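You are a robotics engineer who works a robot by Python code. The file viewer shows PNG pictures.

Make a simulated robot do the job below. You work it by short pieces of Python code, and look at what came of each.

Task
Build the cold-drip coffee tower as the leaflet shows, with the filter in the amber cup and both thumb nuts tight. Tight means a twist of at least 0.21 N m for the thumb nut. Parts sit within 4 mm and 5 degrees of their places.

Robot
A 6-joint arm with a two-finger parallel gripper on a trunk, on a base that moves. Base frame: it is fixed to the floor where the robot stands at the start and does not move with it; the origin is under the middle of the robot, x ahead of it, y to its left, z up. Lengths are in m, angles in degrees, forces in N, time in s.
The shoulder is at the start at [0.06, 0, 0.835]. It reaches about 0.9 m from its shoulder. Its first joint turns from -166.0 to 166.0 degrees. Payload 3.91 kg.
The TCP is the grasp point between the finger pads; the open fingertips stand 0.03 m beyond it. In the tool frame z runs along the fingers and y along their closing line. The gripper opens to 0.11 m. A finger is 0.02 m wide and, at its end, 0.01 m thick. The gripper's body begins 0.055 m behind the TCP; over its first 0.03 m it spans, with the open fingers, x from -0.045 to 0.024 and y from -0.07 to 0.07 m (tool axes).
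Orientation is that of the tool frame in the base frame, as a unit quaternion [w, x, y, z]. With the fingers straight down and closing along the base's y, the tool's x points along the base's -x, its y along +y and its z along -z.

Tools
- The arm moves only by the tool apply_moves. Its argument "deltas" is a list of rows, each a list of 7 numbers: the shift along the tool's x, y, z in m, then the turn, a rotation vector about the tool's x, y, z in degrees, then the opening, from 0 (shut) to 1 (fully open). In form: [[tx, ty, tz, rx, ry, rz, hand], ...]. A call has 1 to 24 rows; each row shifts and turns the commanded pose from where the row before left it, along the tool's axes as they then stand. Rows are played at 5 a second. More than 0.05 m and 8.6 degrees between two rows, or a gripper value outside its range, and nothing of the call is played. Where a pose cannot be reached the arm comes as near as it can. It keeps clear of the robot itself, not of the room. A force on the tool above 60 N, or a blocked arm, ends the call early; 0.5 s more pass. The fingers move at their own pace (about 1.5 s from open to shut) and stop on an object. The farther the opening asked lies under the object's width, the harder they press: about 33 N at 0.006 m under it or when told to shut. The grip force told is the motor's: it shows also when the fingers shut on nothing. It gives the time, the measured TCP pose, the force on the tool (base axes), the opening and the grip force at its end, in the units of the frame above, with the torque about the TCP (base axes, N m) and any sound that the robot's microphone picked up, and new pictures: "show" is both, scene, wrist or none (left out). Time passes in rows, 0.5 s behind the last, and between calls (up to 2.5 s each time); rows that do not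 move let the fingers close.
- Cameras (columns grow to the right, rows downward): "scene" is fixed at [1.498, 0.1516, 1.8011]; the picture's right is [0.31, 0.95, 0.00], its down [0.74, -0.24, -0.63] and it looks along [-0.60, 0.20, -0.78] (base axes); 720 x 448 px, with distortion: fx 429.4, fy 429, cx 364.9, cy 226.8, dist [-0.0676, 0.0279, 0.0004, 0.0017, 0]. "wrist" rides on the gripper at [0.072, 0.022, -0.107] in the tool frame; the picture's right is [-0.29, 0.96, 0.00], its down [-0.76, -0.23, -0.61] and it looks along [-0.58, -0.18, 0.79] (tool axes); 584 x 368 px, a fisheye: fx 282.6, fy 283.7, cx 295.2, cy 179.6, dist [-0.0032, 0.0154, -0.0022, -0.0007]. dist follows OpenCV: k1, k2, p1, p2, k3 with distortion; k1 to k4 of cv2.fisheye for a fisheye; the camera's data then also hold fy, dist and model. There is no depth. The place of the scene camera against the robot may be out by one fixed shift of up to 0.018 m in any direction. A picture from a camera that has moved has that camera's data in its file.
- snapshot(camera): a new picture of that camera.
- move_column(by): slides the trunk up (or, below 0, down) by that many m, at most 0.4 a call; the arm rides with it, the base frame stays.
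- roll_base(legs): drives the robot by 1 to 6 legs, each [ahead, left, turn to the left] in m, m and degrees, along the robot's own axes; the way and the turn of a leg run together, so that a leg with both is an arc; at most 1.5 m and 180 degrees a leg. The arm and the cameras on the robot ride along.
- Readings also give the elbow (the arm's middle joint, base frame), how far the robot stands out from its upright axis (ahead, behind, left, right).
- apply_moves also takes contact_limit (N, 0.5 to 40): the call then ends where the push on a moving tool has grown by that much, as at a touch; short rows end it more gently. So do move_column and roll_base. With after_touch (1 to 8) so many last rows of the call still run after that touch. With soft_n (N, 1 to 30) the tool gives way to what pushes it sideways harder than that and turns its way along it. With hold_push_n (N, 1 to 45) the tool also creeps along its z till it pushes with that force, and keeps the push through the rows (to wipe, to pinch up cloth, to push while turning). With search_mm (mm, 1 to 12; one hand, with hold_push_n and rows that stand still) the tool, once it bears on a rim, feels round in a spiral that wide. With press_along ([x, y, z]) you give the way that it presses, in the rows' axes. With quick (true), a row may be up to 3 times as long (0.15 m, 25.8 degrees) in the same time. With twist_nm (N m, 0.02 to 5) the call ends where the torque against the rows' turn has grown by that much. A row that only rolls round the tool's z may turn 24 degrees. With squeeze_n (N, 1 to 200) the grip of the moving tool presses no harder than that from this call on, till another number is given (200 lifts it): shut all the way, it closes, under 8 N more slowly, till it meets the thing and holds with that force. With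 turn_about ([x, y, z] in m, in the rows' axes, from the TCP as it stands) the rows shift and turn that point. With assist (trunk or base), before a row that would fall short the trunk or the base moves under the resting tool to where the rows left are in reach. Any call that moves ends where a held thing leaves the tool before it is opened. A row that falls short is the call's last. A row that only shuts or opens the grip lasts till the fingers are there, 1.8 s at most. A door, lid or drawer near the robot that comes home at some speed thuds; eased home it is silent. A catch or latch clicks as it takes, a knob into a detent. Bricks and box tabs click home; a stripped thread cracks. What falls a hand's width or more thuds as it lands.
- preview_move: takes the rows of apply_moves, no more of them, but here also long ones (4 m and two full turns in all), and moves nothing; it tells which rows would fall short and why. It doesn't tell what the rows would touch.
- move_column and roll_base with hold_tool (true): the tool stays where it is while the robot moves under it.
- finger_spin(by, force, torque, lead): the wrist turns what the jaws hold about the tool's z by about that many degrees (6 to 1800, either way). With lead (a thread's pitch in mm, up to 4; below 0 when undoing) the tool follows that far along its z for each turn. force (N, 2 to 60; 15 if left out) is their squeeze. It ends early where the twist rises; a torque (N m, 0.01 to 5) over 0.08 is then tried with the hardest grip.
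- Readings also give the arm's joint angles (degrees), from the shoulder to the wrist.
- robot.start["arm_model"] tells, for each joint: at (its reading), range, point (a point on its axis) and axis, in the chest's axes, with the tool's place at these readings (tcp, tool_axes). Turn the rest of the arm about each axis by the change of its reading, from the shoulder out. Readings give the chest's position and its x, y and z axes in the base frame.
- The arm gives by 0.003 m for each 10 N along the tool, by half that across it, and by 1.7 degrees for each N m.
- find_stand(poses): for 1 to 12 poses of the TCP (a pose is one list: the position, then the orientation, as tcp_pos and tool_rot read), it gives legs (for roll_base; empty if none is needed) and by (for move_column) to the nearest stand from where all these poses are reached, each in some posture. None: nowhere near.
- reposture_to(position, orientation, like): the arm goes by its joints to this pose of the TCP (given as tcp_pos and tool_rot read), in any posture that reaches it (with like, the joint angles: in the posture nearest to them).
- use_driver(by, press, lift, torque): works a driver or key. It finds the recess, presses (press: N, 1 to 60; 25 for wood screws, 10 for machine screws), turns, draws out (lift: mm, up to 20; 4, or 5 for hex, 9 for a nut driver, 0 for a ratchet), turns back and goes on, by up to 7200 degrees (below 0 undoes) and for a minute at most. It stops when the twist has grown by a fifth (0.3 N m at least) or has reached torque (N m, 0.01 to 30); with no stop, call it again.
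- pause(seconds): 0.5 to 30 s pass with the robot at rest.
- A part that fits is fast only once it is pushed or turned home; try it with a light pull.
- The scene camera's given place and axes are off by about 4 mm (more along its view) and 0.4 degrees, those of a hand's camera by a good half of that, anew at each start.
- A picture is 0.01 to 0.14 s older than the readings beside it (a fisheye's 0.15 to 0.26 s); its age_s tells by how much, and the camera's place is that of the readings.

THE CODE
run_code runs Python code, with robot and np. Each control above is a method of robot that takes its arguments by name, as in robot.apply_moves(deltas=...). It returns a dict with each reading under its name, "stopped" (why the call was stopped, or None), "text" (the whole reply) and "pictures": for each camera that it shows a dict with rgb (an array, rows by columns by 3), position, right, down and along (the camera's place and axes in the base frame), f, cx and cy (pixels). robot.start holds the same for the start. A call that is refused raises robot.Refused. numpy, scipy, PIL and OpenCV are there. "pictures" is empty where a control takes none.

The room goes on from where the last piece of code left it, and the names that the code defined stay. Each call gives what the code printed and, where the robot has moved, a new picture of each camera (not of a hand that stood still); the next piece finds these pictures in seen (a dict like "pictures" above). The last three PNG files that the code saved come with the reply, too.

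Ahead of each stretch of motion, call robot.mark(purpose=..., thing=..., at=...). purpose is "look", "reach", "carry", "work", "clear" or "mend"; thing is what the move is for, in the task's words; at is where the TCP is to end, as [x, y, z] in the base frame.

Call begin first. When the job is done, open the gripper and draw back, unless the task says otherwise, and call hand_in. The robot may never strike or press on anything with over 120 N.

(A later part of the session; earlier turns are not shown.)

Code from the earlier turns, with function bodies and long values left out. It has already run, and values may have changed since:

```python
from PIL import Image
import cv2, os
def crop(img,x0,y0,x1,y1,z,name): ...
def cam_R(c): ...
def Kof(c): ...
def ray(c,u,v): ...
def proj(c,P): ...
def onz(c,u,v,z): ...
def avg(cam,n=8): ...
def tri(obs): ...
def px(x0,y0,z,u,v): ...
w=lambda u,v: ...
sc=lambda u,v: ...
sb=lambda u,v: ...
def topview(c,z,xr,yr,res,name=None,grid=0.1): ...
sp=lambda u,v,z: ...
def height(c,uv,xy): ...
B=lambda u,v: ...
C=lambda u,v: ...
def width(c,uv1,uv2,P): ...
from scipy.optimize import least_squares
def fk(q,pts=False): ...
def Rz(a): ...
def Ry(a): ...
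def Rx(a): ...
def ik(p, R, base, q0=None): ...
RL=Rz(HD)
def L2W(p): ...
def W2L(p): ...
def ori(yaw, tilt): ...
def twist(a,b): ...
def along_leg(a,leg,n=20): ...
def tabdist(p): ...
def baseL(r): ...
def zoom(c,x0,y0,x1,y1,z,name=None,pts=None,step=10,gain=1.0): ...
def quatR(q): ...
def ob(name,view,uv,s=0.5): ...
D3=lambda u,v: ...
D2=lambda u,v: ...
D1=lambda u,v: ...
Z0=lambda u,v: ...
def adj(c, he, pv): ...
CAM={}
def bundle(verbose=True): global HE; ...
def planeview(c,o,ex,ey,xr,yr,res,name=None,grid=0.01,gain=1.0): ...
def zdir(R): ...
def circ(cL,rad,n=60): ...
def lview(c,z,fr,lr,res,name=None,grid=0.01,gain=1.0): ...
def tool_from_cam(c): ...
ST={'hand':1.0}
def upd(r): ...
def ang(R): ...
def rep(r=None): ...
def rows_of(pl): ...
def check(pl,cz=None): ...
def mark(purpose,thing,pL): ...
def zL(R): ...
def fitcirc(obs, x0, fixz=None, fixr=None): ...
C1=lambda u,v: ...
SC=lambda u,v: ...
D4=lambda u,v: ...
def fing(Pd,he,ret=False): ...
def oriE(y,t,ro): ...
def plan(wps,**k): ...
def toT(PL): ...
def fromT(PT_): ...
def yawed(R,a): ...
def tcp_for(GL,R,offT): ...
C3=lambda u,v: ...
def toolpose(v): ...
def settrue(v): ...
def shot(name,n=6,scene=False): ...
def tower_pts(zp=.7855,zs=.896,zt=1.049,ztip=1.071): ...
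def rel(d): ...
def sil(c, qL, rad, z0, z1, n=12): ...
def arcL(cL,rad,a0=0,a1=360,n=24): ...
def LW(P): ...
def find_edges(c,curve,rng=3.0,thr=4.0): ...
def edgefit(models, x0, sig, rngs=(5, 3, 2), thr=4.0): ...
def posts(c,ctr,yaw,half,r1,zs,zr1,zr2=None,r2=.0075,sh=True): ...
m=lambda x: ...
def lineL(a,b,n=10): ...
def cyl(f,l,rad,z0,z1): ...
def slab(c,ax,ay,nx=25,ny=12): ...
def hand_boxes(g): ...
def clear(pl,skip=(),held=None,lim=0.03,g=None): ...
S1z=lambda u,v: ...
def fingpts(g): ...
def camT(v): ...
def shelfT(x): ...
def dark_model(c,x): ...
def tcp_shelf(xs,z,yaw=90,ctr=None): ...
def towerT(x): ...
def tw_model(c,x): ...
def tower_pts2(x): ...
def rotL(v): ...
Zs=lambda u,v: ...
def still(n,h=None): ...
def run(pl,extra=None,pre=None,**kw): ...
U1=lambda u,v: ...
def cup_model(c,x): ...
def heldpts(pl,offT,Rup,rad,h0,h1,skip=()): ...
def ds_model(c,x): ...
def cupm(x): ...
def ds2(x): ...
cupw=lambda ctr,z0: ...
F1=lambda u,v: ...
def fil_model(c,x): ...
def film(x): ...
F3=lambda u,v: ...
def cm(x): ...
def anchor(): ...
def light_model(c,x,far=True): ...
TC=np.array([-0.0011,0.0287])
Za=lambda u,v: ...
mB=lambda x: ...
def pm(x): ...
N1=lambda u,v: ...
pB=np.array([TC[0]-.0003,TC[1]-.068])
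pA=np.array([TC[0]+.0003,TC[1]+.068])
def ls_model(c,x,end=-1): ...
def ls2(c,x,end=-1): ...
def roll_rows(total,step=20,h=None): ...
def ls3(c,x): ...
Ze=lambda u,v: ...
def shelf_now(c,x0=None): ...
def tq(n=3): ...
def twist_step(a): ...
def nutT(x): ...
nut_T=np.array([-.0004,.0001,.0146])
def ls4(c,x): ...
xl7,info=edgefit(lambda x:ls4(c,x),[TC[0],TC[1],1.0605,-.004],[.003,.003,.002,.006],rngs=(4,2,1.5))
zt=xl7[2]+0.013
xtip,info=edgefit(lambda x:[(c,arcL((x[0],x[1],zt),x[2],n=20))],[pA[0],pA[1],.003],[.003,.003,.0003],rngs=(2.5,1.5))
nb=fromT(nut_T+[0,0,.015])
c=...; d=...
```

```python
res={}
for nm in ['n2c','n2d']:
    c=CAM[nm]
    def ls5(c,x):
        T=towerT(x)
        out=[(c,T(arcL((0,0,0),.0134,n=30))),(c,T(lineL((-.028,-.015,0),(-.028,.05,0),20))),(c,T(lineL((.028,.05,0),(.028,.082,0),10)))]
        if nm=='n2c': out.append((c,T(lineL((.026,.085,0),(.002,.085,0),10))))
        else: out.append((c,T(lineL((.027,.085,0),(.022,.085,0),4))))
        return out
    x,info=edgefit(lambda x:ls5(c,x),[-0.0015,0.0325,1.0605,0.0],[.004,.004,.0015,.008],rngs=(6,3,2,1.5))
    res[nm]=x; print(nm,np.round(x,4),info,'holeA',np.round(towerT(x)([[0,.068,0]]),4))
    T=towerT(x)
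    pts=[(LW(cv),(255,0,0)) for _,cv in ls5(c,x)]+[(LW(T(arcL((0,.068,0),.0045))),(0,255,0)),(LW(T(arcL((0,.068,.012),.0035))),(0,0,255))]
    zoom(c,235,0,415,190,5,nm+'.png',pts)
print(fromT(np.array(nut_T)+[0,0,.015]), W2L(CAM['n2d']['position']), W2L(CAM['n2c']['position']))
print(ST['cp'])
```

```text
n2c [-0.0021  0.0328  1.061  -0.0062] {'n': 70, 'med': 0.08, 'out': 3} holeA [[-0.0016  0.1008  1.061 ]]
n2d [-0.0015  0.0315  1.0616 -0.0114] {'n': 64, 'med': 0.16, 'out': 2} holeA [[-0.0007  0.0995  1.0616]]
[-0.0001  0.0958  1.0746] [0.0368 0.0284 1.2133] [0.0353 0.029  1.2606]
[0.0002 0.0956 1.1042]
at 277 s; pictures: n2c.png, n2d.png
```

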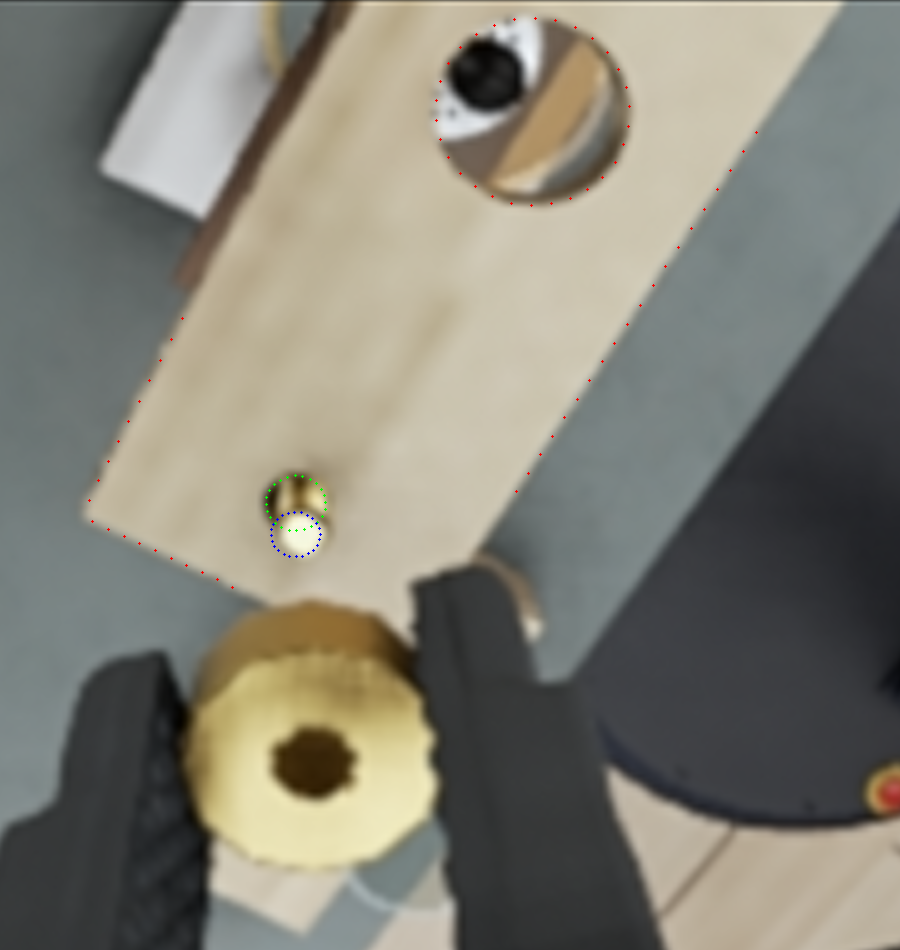

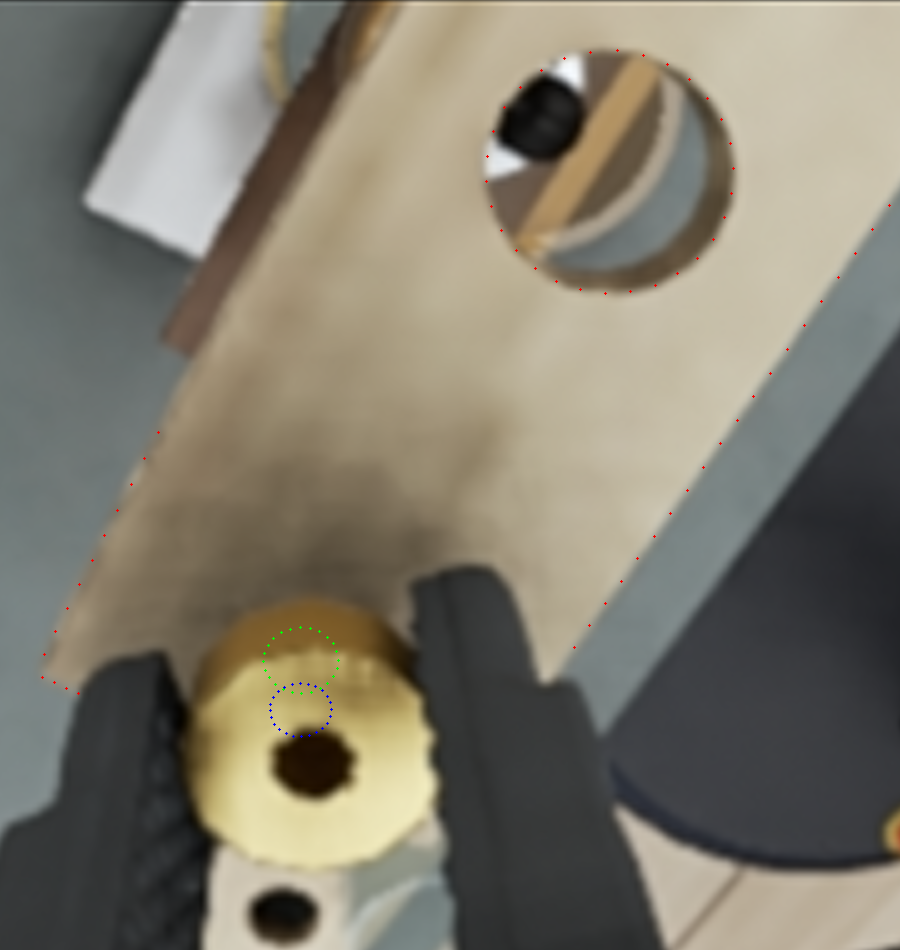

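```python
print(toT(W2L(CAM['n2d']['position'])), W2L(camT('n2d')['position']))
d=np.array([-0.0011,0.0036,0])
p0=ST['cp'].copy()
mark('mend','thumb nut',p0+d+[0,0,-0.008])
pl=plan([(p0+[0,0,0.002],ST['cR'],None if False else ST['hand']),(p0+d+[0,0,0.002],ST['cR'],ST['hand'])],step=0.003)
print(len(pl[1]))
r=run(pl,extra=still(2))
shot('n2e',6,False)
c=CAM['n2e']; nm='n2e'
x,info=edgefit(lambda x:ls5(c,x),[-0.0015,0.032,1.061,-0.006],[.004,.004,.0015,.005],rngs=(6,3,2,1.5))
print(np.round(x,4),info,'holeA',np.round(towerT(x)([[0,.068,0]]),4),'nut',fromT(np.array(nut_T)+[0,0,.015]), toT(W2L(c['position'])))
T=towerT(x)
pts=[(LW(cv),(255,0,0)) for _,cv in ls5(c,x)]+[(LW(T(arcL((0,.068,0),.0045))),(0,255,0)),(LW(T(arcL((0,.068,.012),.0035))),(0,0,255))]
_=zoom(c,235,0,415,190,5,nm+'.png',pts)
```

```text
[ 0.0736  0.0213 -0.109 ] [ 0.0736  0.0213 -0.109 ]
4
t 278.6 stop None | L [0.0002 0.1007 1.1071] read [-0.0008  0.099   1.1057] yaw/tilt/roll [134.85  -0.09   0.07] | F(L) [-0.5  0.5 -0.1] T(L) [-0.01  0.03  0.01] w 0.0264 g 33.4 q [8.9, 35.0, 0.0, 66.1, -0.1, 78.8, -145.0] cz 1.0907
    {'mean force': [-0.07, -0.36, -0.43], "joints allow a turn about the tool's z of": [310.0, -20.0]}
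   meas-cmd mm [1.1 1.5 0.8] deg(L) [-0.12 -0.01  0.  ]
[-0.0012  0.0323  1.0622 -0.0028] {'n': 61, 'med': 0.12, 'out': 6} holeA [[-0.001   0.1003  1.0622]] nut [-0.0002  0.1008  1.0775] [ 0.0736  0.0213 -0.109 ]
at 279 s; pictures: scene, wrist, n2e.png
```

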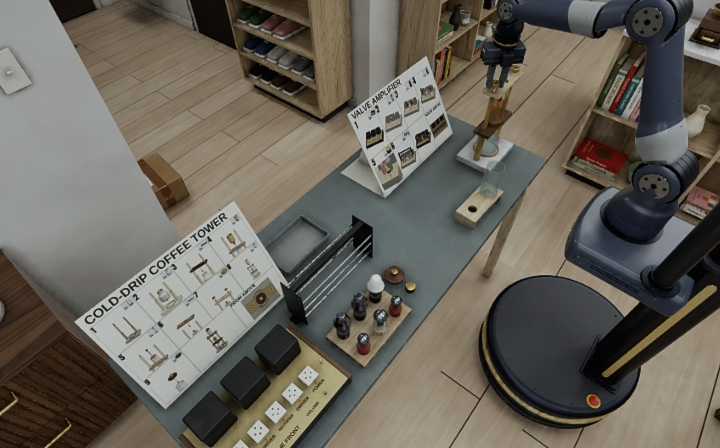

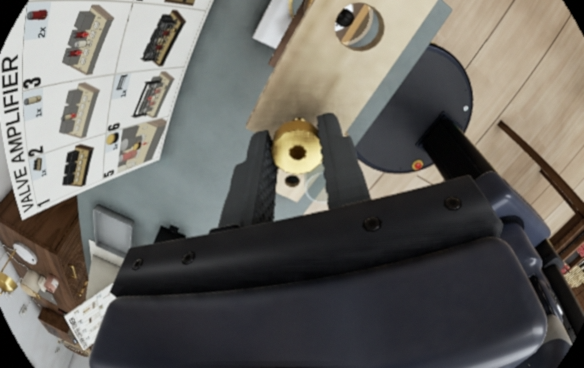

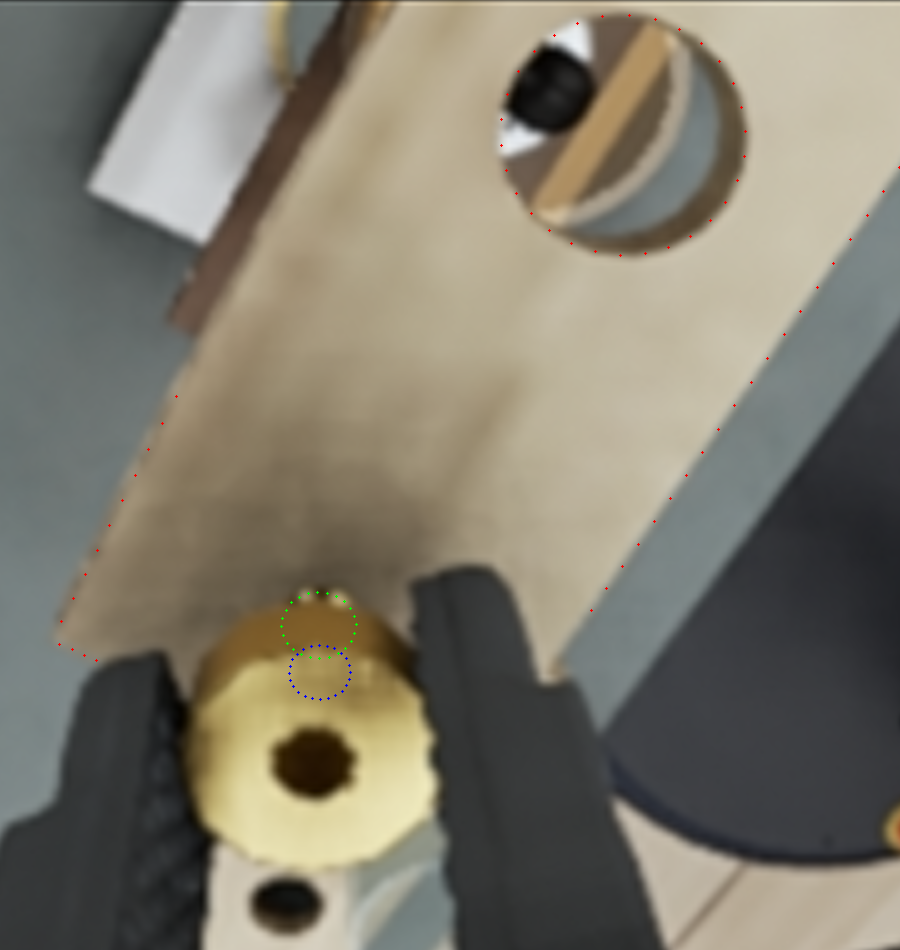

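```python
p0=ST['cp'].copy(); d=np.array([-0.001,-0.0007,0])
mark('carry','thumb nut',p0+d+[0,0,-0.011])
pl=plan([(p0+d+[0,0,-0.001],ST['cR'],ST['hand']),(p0+d+[0,0,-0.014],ST['cR'],ST['hand'])],step=0.002)
print(len(pl[1]))
r=run(pl,contact_limit=4)
print('nut bottom',fromT(np.array(nut_T)+[0,0,.015]))
shot('n2f',6,False)
c=CAM['n2f']; nm='n2f'
x,info=edgefit(lambda x:ls5(c,x),[-0.0015,0.032,1.061,-0.006],[.004,.004,.0015,.005],rngs=(6,3,2,1.5))
print(np.round(x,4),info,'holeA',np.round(towerT(x)([[0,.068,0]]),4))
T=towerT(x)
pts=[(LW(cv),(255,0,0)) for _,cv in ls5(c,x)]+[(LW(T(arcL((0,.068,0),.0045))),(0,255,0)),(LW(T(arcL((0,.068,.012),.0035))),(0,0,255))]
_=zoom(c,235,0,415,190,5,nm+'.png',pts)
```

```text
9
t 280.0 stop stopped in row 4: the force on the tool changed by as much as was asked; the commanded pose now lies on the row's line, as far along as the tool got | L [-0.0011  0.0971  1.1042] read [-0.0012  0.0978  1.1041] yaw/tilt/roll [134.76  -0.06  -0.03] | F(L) [ 0.1  0.4 -0.2] T(L) [-0.01 -0.01  0.04] w 0.0264 g 32.8 q [9.1, 34.9, 0.0, 66.5, -0.1, 78.4, -145.2] cz 1.0906
    {"joints allow a turn about the tool's z of": [310.0, -20.0], 'stopped in row 4': "the force on the tool changed by as much as was asked; the commanded pose now lies on the row's line, as far along as the tool got"}
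   meas-cmd mm [0. 0. 0.] deg(L) [-0.02 -0.06 -0.09]
nut bottom [-0.0014  0.0973  1.0746]
[-0.0013  0.0297  1.0618 -0.013 ] {'n': 61, 'med': 0.14, 'out': 0} holeA [[-0.0004  0.0977  1.0618]]
at 280 s; pictures: scene, wrist, n2f.png
```

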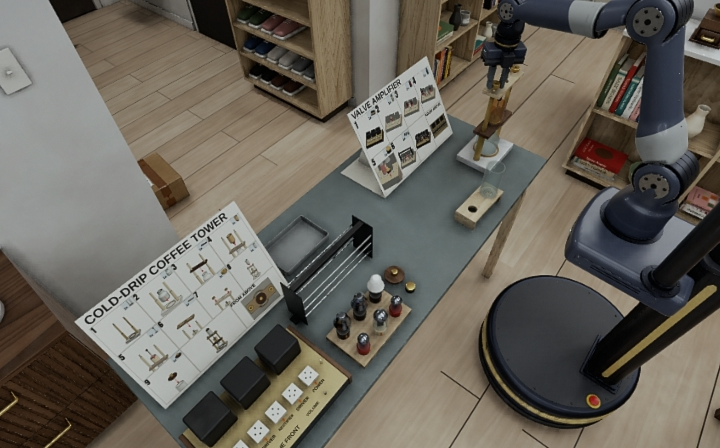

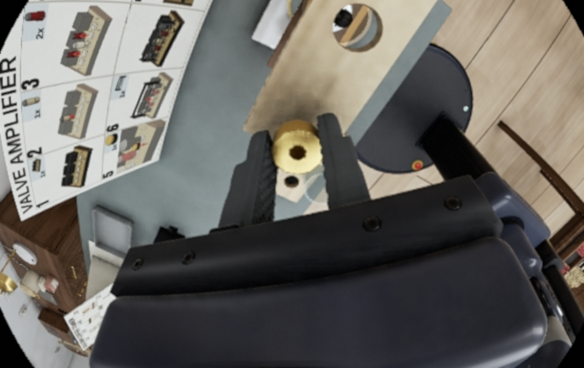

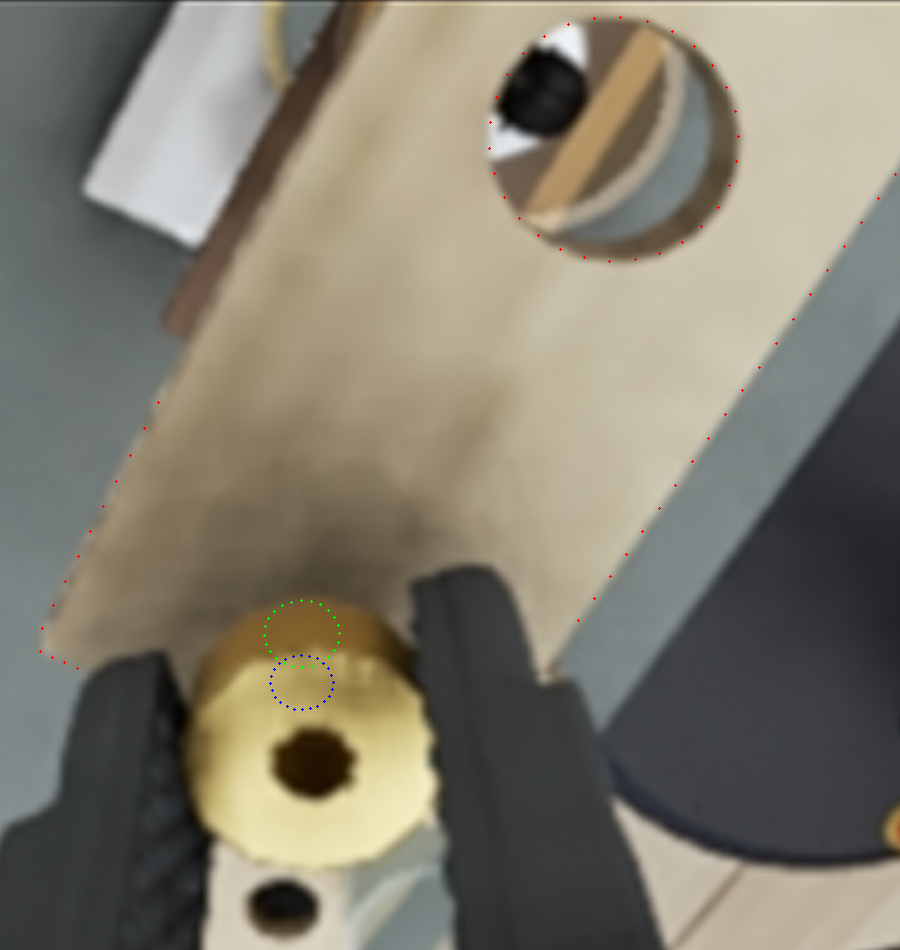

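```python
def ray_at(c,uv,z):
    s=least_squares(lambda p: proj(c,LW(np.array([[p[0],p[1],z]])))[0]-np.array(uv),[0,0.1],x_scale=1e-3); return s.x
# stud tip in n2c: centroid of the bright disc
c=CAM['n2c']; g=c['f32'].mean(2); sub=g[100:114,288:302]; print(np.round(sub).astype(int))
m=np.clip(sub-215,0,None); yy,xx=np.mgrid[100:114,288:302]; uv=((xx*m).sum()/m.sum(),(yy*m).sum()/m.sum()); print(uv)
x=res['n2c']
for h in (0.011,0.012,0.013):
    p=ray_at(c,uv,x[2]+h); print(h,np.round(p-towerT(x)([[0,.068,0]])[0,:2],4))
# refits with more edges
def ls6(c,x,nm):
    T=towerT(x)
    out=[(c,T(arcL((0,0,0),.0134,n=40))),(c,T(lineL((-.028,-.015,0),(-.028,.052,0),30))),(c,T(lineL((.028,.066,0),(.028,.083,0),10)))]
    out.append((c,T(lineL((.026,.085,0),(.002,.085,0),10)) if nm=='n2c' else T(lineL((.027,.085,0),(.0225,.085,0),5))))
    return out
for nm in ['n2c','n2d','n2e','n2f']:
    c=CAM[nm]
    x,info=edgefit(lambda x:ls6(c,x,nm),[-0.0015,0.031,1.0615,-0.006],[.004,.004,.002,.01],rngs=(5,3,2,1.5))
    cT=camT(nm)
    # nut bottom in L by this picture's own camera pose
    Rc=np.stack([c['right'],c['down'],c['along']],1); Rt=np.stack([RL.T@cT['right'],RL.T@cT['down'],RL.T@cT['along']],1)
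    nb=W2L(c['position']+Rc@Rt.T@(np.array(nut_T)+[0,0,.015]-W2L(cT['position'])))
    print(nm,np.round(x,4),info,'holeA-nut',np.round((towerT(x)([[0,.068,0]])[0]-nb)*1e3,1))
```

```text
[[ 53  32  97 160 169 130  94 101 143 185 210 204 158 147]
 [ 63  43 104 156 158 121  91  94 120 153 185 197 163 154]
 [ 83  54 100 137 144 140 139 142 140 129 138 162 153 157]
 [106  68  91 122 161 198 214 218 208 172 128 115 129 154]
 [134  98 102 145 194 229 238 240 237 218 177 126 117 147]
 [154 130 124 172 218 238 240 239 240 236 218 177 135 145]
 [162 148 139 187 229 239 239 238 239 239 233 204 150 147]
 [164 155 149 190 228 238 239 238 238 238 229 198 156 155]
 [165 159 154 180 214 234 238 238 238 235 218 180 160 165]
 [166 163 156 161 187 216 231 236 236 227 203 170 165 172]
 [168 166 161 158 164 182 203 217 217 204 185 172 173 177]
 [170 168 164 162 159 162 174 185 187 181 177 177 178 180]
 [172 169 165 163 160 159 163 169 172 174 177 180 181 181]
 [172 169 166 163 162 162 166 171 173 177 180 182 182 182]]
(np.float64(295.0400942735938), np.float64(106.42508393824365))
0.011 [-0.0011 -0.0001]
0.012 [-0.0009 -0.0005]
0.013 [-0.0007 -0.0009]
n2c [-0.002   0.0328  1.061  -0.0059] {'n': 89, 'med': 0.07, 'out': 1} holeA-nut [  0.5   3.4 -61.5]
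n2d [-0.0015  0.0315  1.0616 -0.0111] {'n': 84, 'med': 0.12, 'out': 1} holeA-nut [ -0.6   3.7 -13. ]
n2e [-0.0012  0.0323  1.0621 -0.0021] {'n': 83, 'med': 0.13, 'out': 3} holeA-nut [ -0.9  -0.6 -15.4]
n2f [-0.0014  0.0297  1.0614 -0.0072] {'n': 85, 'med': 0.08, 'out': 4} holeA-nut [  0.5   0.4 -13.2]
at 280 s; pictures: none, as the robot has not moved
```

```python
mark('work','thumb nut',ST['cp']+[0,0,-0.006])
r=run(None,extra=still(7),hold_push_n=5.0)
print(r['text'])
print('nut bottom',fromT(np.array(nut_T)+[0,0,.015]))
def nutlook(nm):
    shot(nm,6,False); c=CAM[nm]
    x,info=edgefit(lambda x:ls6(c,x,nm),[-0.0015,0.031,1.0615,-0.006],[.004,.004,.002,.01],rngs=(5,3,2,1.5))
    cT=camT(nm)
    Rc=np.stack([c['right'],c['down'],c['along']],1); Rt=np.stack([RL.T@cT['right'],RL.T@cT['down'],RL.T@cT['along']],1)
    nb=W2L(c['position']+Rc@Rt.T@(np.array(nut_T)+[0,0,.015]-W2L(cT['position'])))
    print(nm,np.round(x,4),info,'holeA-nut',np.round((towerT(x)([[0,.068,0]])[0]-nb)*1e3,1))
    T=towerT(x)
    pts=[(LW(cv),(255,0,0)) for _,cv in ls6(c,x,nm)]+[(LW(T(arcL((-.0009,.0675,.012),.0035))),(0,0,255)),(LW(arcL(nb,.004)),(0,255,0)),(LW(arcL(nb,.0138,n=40)),(0,255,0))]
    zoom(c,235,0,415,190,5,nm+'.png',pts)
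nutlook('n2g')
```

```text
t 281.5 stop None | L [-0.001   0.0983  1.1034] read [-0.0022  0.0976  1.1035] yaw/tilt/roll [134.82  -0.35  -0.08] | F(L) [ 0.9 -2.9  4.3] T(L) [-0.06 -0.06  0.02] w 0.0264 g 33.8 q [9.1, 34.9, 0.0, 66.8, -0.2, 78.0, -145.1] cz 1.0907
    {'mean force': [-1.69, 0.58, 3.78], "joints allow a turn about the tool's z of": [310.0, -20.0]}
   meas-cmd mm [ 0.1  1.2 -0.8] deg(L) [-0.19 -0.3  -0.03]
time_s: 281.5
tcp_pos: [0.5718, 0.8489, 1.1035]
tool_rot: [-0.003, 0.101, 0.995, 0.0]
force: [-2.3, 1.9, 4.3]
mean force: [-1.69, 0.58, 3.78]
ft_torque: [0.02, 0.08, 0.02]
gripper_width: 0.0264
grasp_force: 33.8
joint angles: [9.1, 34.9, 0.0, 66.8, -0.2, 78.0, -145.1]
elbow: [0.8704, 0.9767, 1.4081]
joints allow a turn about the tool's z of: [310.0, -20.0]
trunk travel left (down, up): [-0.53, 0.06]
robot x, y, heading: [1.0933, 1.0805, -147.9]
stands out: [0.618, 0.296, 0.296, 0.296]
chest position: [1.0879, 1.0815, 1.0907]
chest axes: [[-0.8455, -0.5339, -0.0008], [0.5339, -0.8455, -0.0001], [-0.0006, -0.0005, 1.0]]
nut bottom [-0.0012  0.0985  1.0738]
n2g [-0.0009  0.0313  1.0616 -0.0106] {'n': 85, 'med': 0.17, 'out': 0} holeA-nut [  1.    0.8 -12.2]
at 282 s; pictures: scene, wrist, n2g.png
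```

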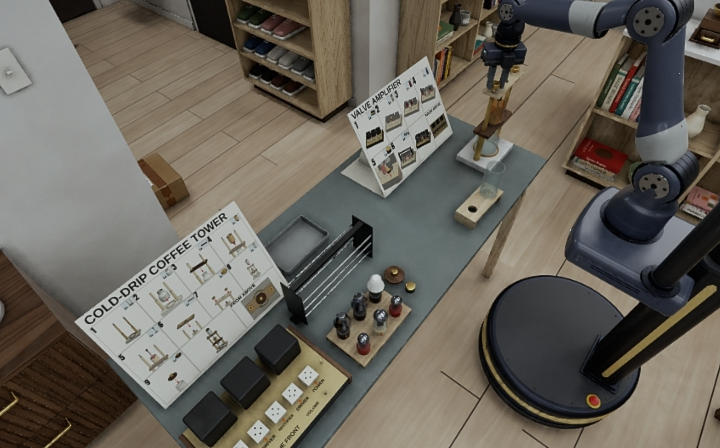

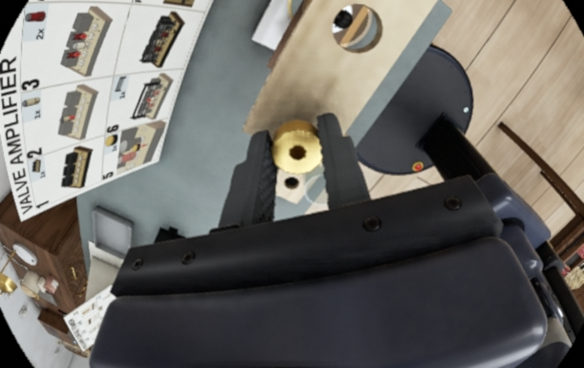

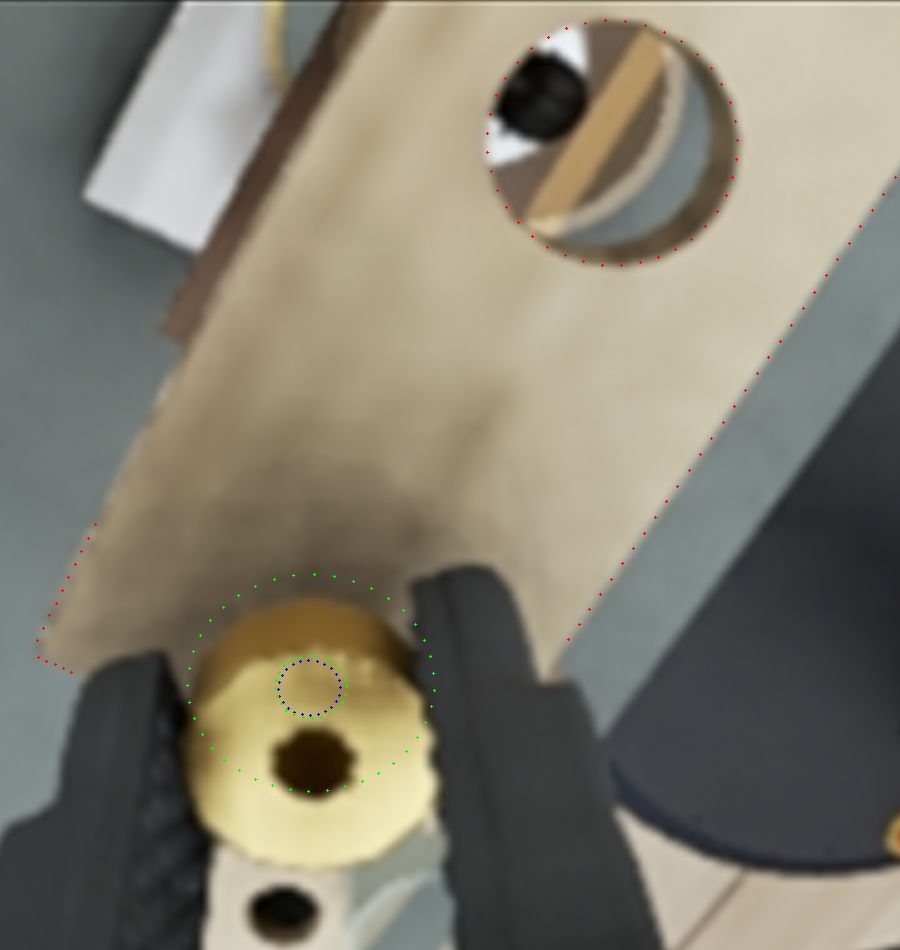

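```python
print([k for k in CAM if k.startswith('n')])
ims=[]
for k in ['n1a','n1b','n1i','n2a','n2b','n1h']:
    if k in CAM:
        ims.append(cv2.putText(np.clip(CAM[k]['f32'],0,255).astype(np.uint8).copy(),k,(10,30),0,1,(255,0,0),2))
while len(ims)<6: ims.append(ims[0]*0)
Image.fromarray(np.vstack([np.hstack(ims[:3]),np.hstack(ims[3:6])])).save('a.png')
_=zoom(CAM['n2g'],260,105,335,185,12,'b.png')
```

```text
['n1a', 'n1b', 'n1c', 'n1d', 'n1e', 'n1f', 'n1g', 'n1h', 'n1i', 'n2a', 'n2b', 'n2c', 'n2d', 'n2e', 'n2f', 'n2g']
at 282 s; pictures: a.png, b.png
```

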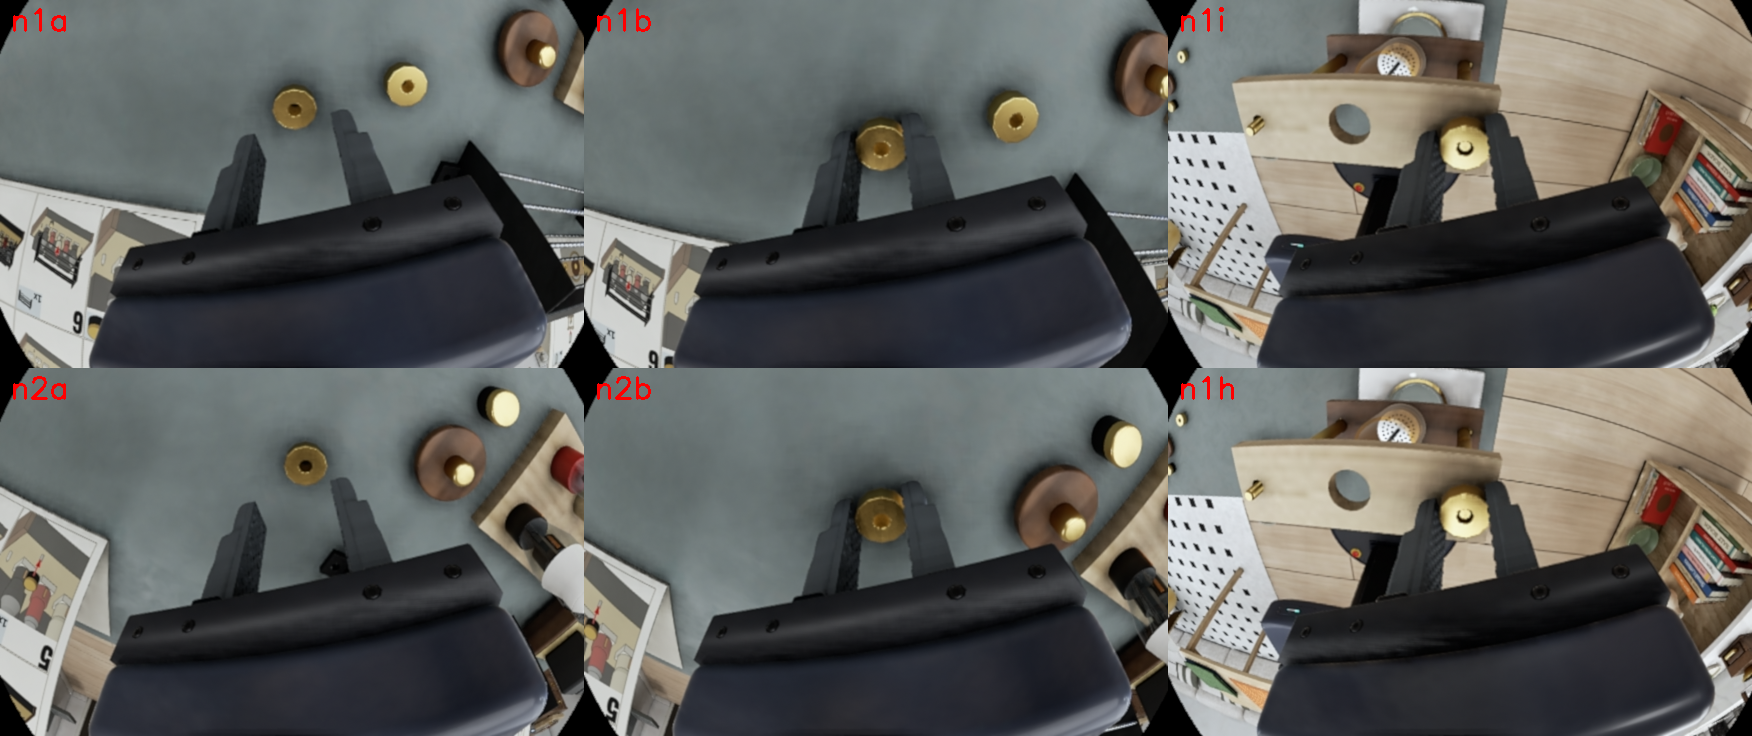

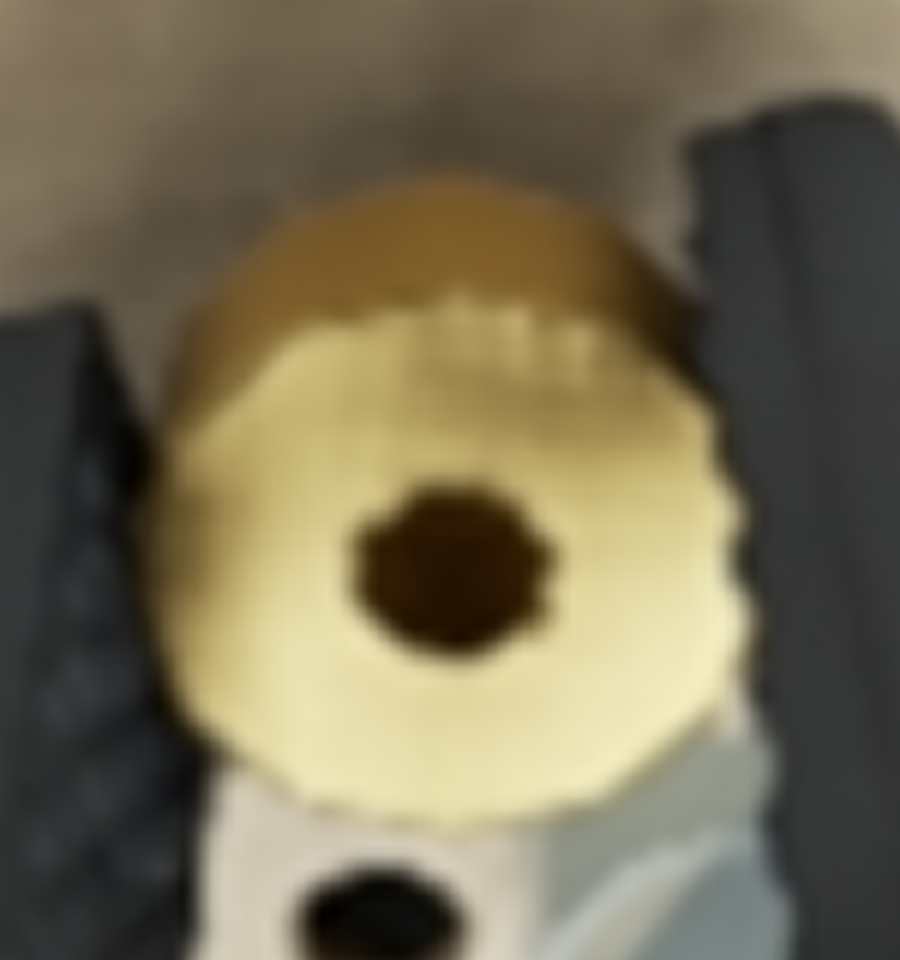

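```python
def poly12(cL,rv,ph,ks,n=4):
    out=[]
    for k in ks:
        a=np.radians(ph+30*k); b=a+np.radians(30)
        out.append(lineL((cL[0]+rv*(.85*np.cos(a)+.15*np.cos(b)),cL[1]+rv*(.85*np.sin(a)+.15*np.sin(b)),cL[2]),(cL[0]+rv*(.15*np.cos(a)+.85*np.cos(b)),cL[1]+rv*(.15*np.sin(a)+.85*np.sin(b)),cL[2]),n))
    return out
for nm in ['n2g','n2c','n1i','n1d','n1e']:
    ct=camT(nm)
    def mod(x,rv=.014):
        return [(ct,arcL(x[:3],x[4],n=20))]+[(ct,cv) for cv in poly12(x[:3],rv,x[3]*1e3,[4,5,6,7,-1,0,-2])]+[(ct,cv) for cv in poly12((x[0],x[1],x[2]+x[5]),rv,x[3]*1e3,[-2,-1,0,1])]
    x,info=edgefit(mod,[0,0,0.015 if nm[1]=='2' else 0.018,0.015,.0041,.01],[.003,.001,.004,.01,.001,.003],rngs=(4,2.5,1.5))
    print(nm,np.round(x,4),info, 'w',)
    _=zoom(ct,260,100,335,180,10,nm+'.png',[(LW(cv),(255,0,0)) for _,cv in mod(x)])
ims=[np.array(Image.open(k+'.png')) for k in ['n2g','n1i','n1d','n1e']]
Image.fromarray(np.vstack([np.hstack(ims[:2]),np.hstack(ims[2:])])).save('a.png')
```

```text
n2g [-0.0047 -0.0009  0.0205  0.016   0.0044  0.0125] {'n': 64, 'med': 0.12, 'out': 0} w
n2c [-0.0051 -0.001   0.0211  0.0161  0.0045  0.0124] {'n': 63, 'med': 0.2, 'out': 0} w
n1i [-0.0026 -0.0007  0.0213  0.0129  0.0043  0.0113] {'n': 64, 'med': 0.15, 'out': 2} w
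n1d [-0.0034 -0.0006  0.0223  0.0148  0.0043  0.012 ] {'n': 64, 'med': 0.13, 'out': 3} w
n1e [-0.0038 -0.0008  0.0228  0.0153  0.0044  0.0123] {'n': 64, 'med': 0.17, 'out': 0} w
at 282 s; pictures: n1d.png, n1e.png, a.png
```

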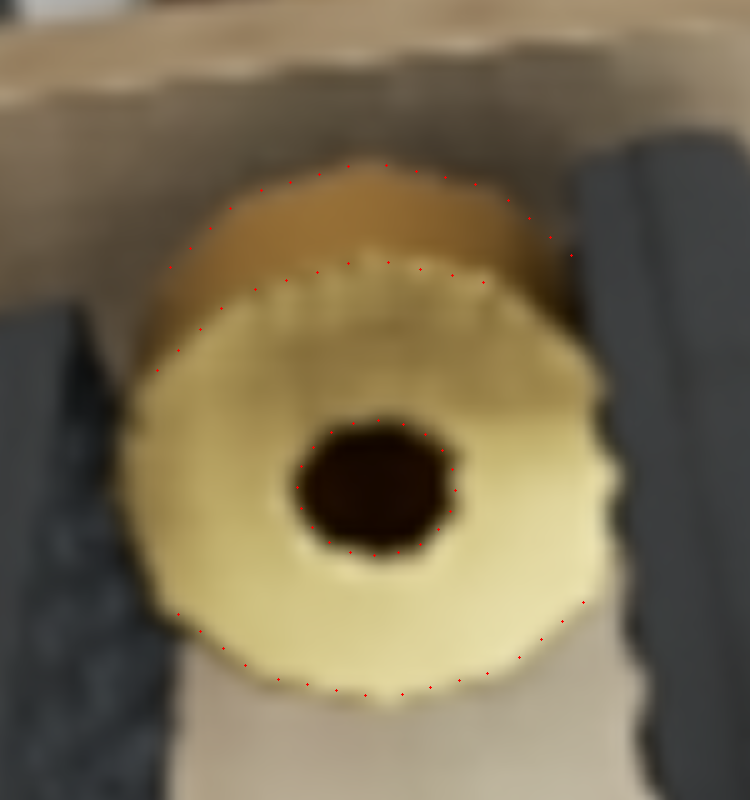

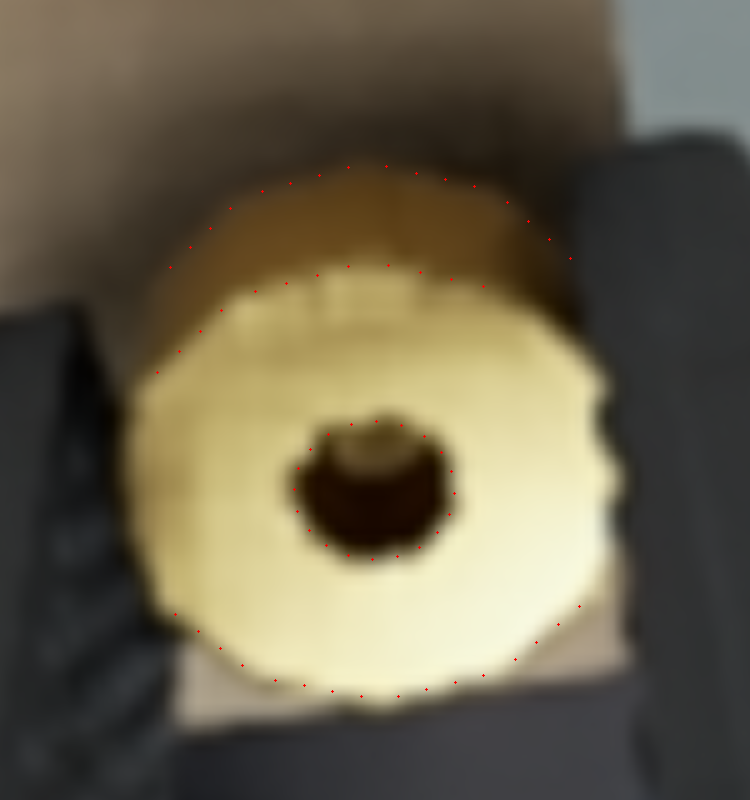

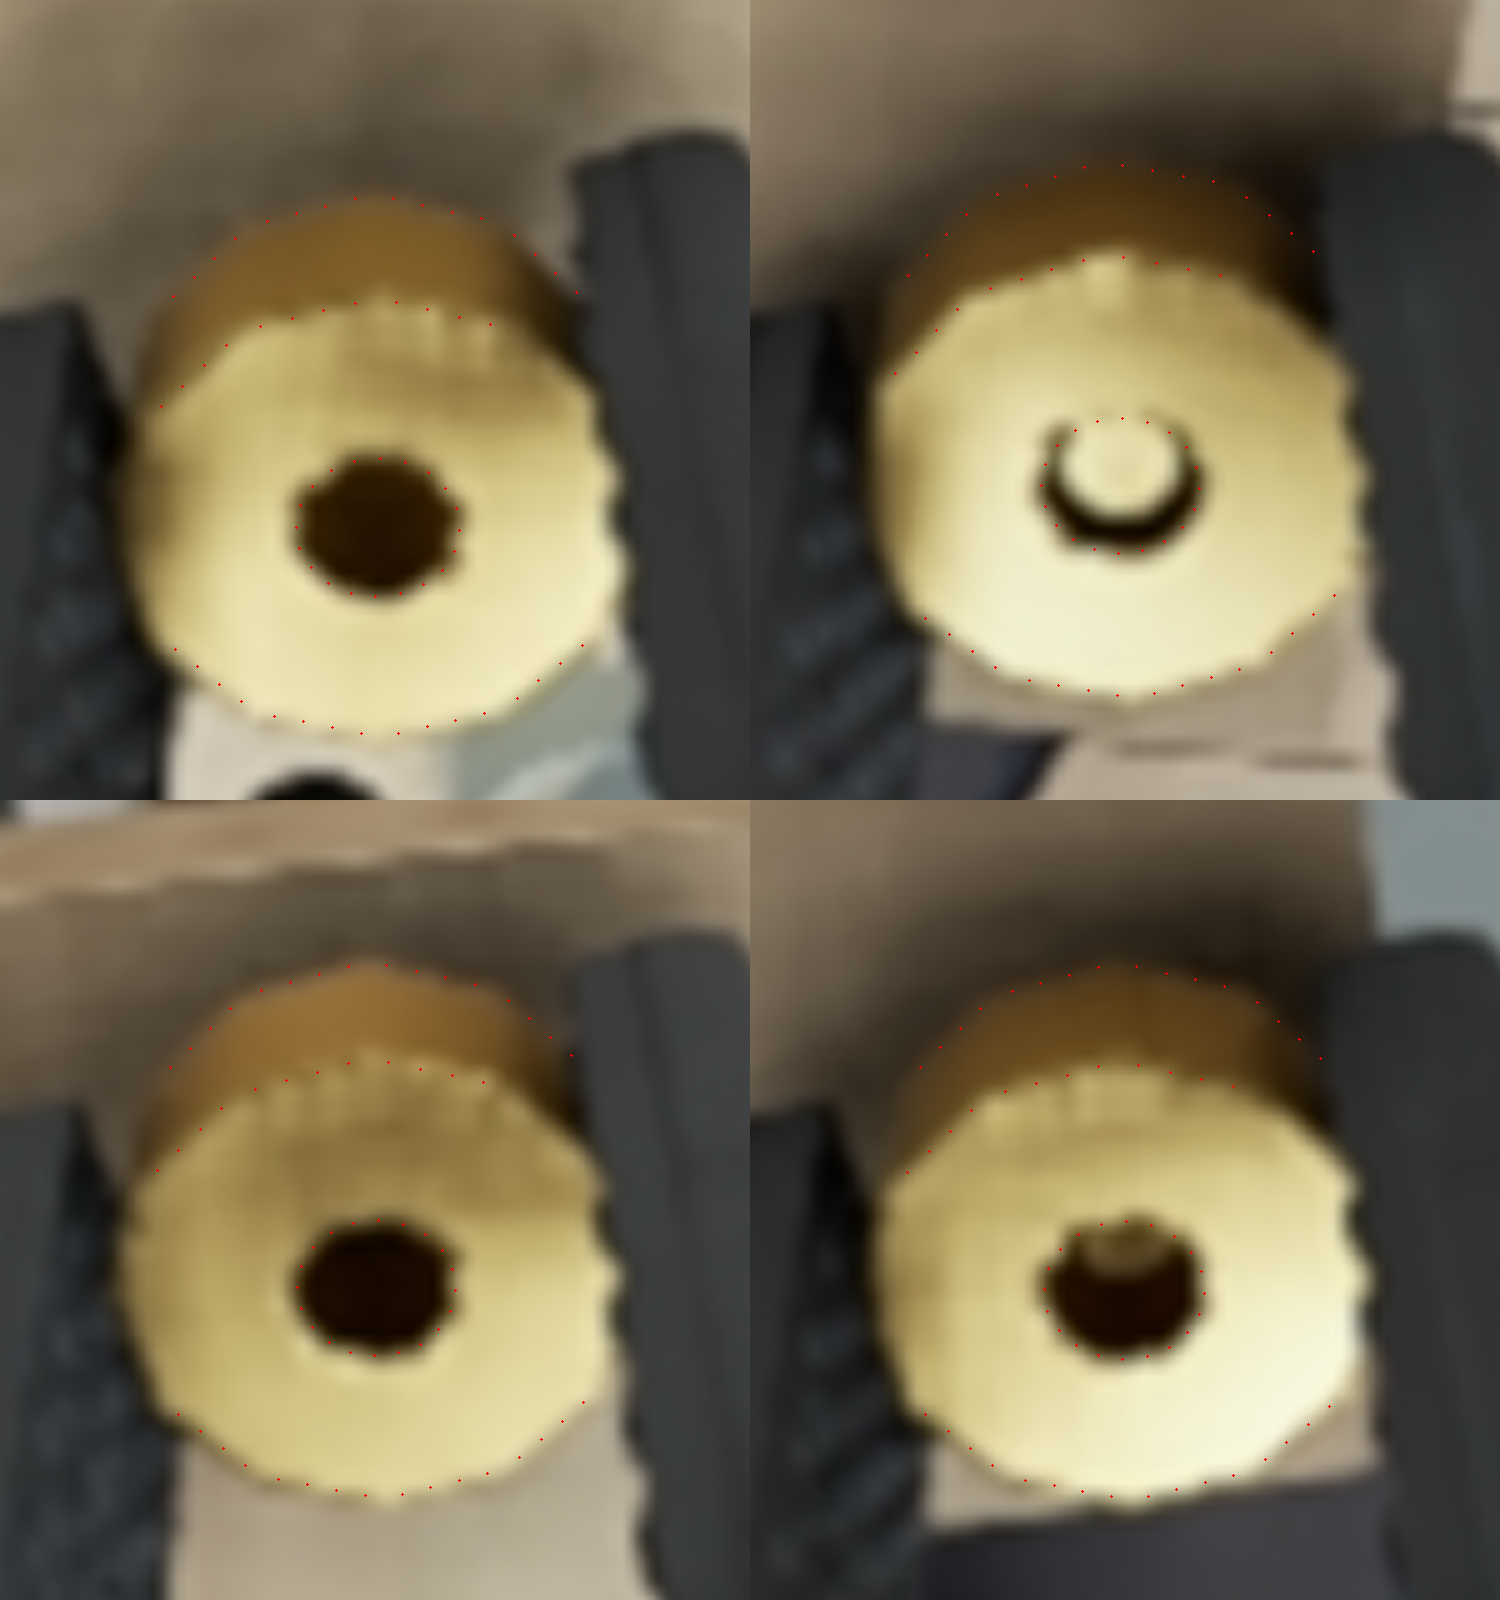

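```python
nut_T=np.array([-0.0024,-0.0003,0.0170]); NH=0.0126
mark('work','thumb nut',ST['cp']+[0.0013,-0.0014,-0.007])
rows=[[0.00038,0,0,0,0,0,None] for _ in range(5)]+still(9)
r=run(None,extra=rows,hold_push_n=3.0)
print('nut bottom',fromT(np.array(nut_T)+[0,0,NH]))
def nutlook(nm,fit=True):
    shot(nm,6,False); c=CAM[nm]
    x,info=edgefit(lambda x:ls6(c,x,nm),[-0.0015,0.031,1.0615,-0.006],[.004,.004,.002,.01],rngs=(5,3,2,1.5))
    cT=camT(nm)
    Rc=np.stack([c['right'],c['down'],c['along']],1); Rt=np.stack([RL.T@cT['right'],RL.T@cT['down'],RL.T@cT['along']],1)
    nb=W2L(c['position']+Rc@Rt.T@(np.array(nut_T)+[0,0,NH]-W2L(cT['position'])))
    print(nm,np.round(x,4),info,'stud-nut',np.round((towerT(x)([[-.0009,.0675,0]])[0]-nb)*1e3,1))
    T=towerT(x)
    pts=[(LW(cv),(255,0,0)) for _,cv in ls6(c,x,nm)]+[(LW(T(arcL((-.0009,.0675,.012),.0035))),(0,0,255)),(LW(arcL(nb,.0135,n=40)),(0,255,0))]
    zoom(c,235,0,415,190,5,nm+'.png',pts)
nutlook('n2h')
```

```text
t 284.5 stop None | L [-0.0002  0.0968  1.0968] read [-0.0015  0.0963  1.0957] yaw/tilt/roll [134.84  -0.07   0.01] | F(L) [-2.3 -1.   1.6] T(L) [0.04 0.04 0.03] w 0.0264 g 33.5 q [9.2, 35.5, 0.0, 66.9, 0.0, 77.5, -145.3] cz 1.0906
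    {'mean force': [1.31, 1.15, 0.92], "joints allow a turn about the tool's z of": [310.0, -20.0]}
   meas-cmd mm [-0.5  1.1 -7.4] deg(L) [-0.06 -0.04 -0.01]
nut bottom [-0.0017  0.0987  1.0672]
n2h [-0.0008  0.0307  1.0612 -0.0086] {'n': 84, 'med': 0.1, 'out': 0} stud-nut [ 0.6 -0.5 -6. ]
at 285 s; pictures: scene, wrist, n2h.png
```

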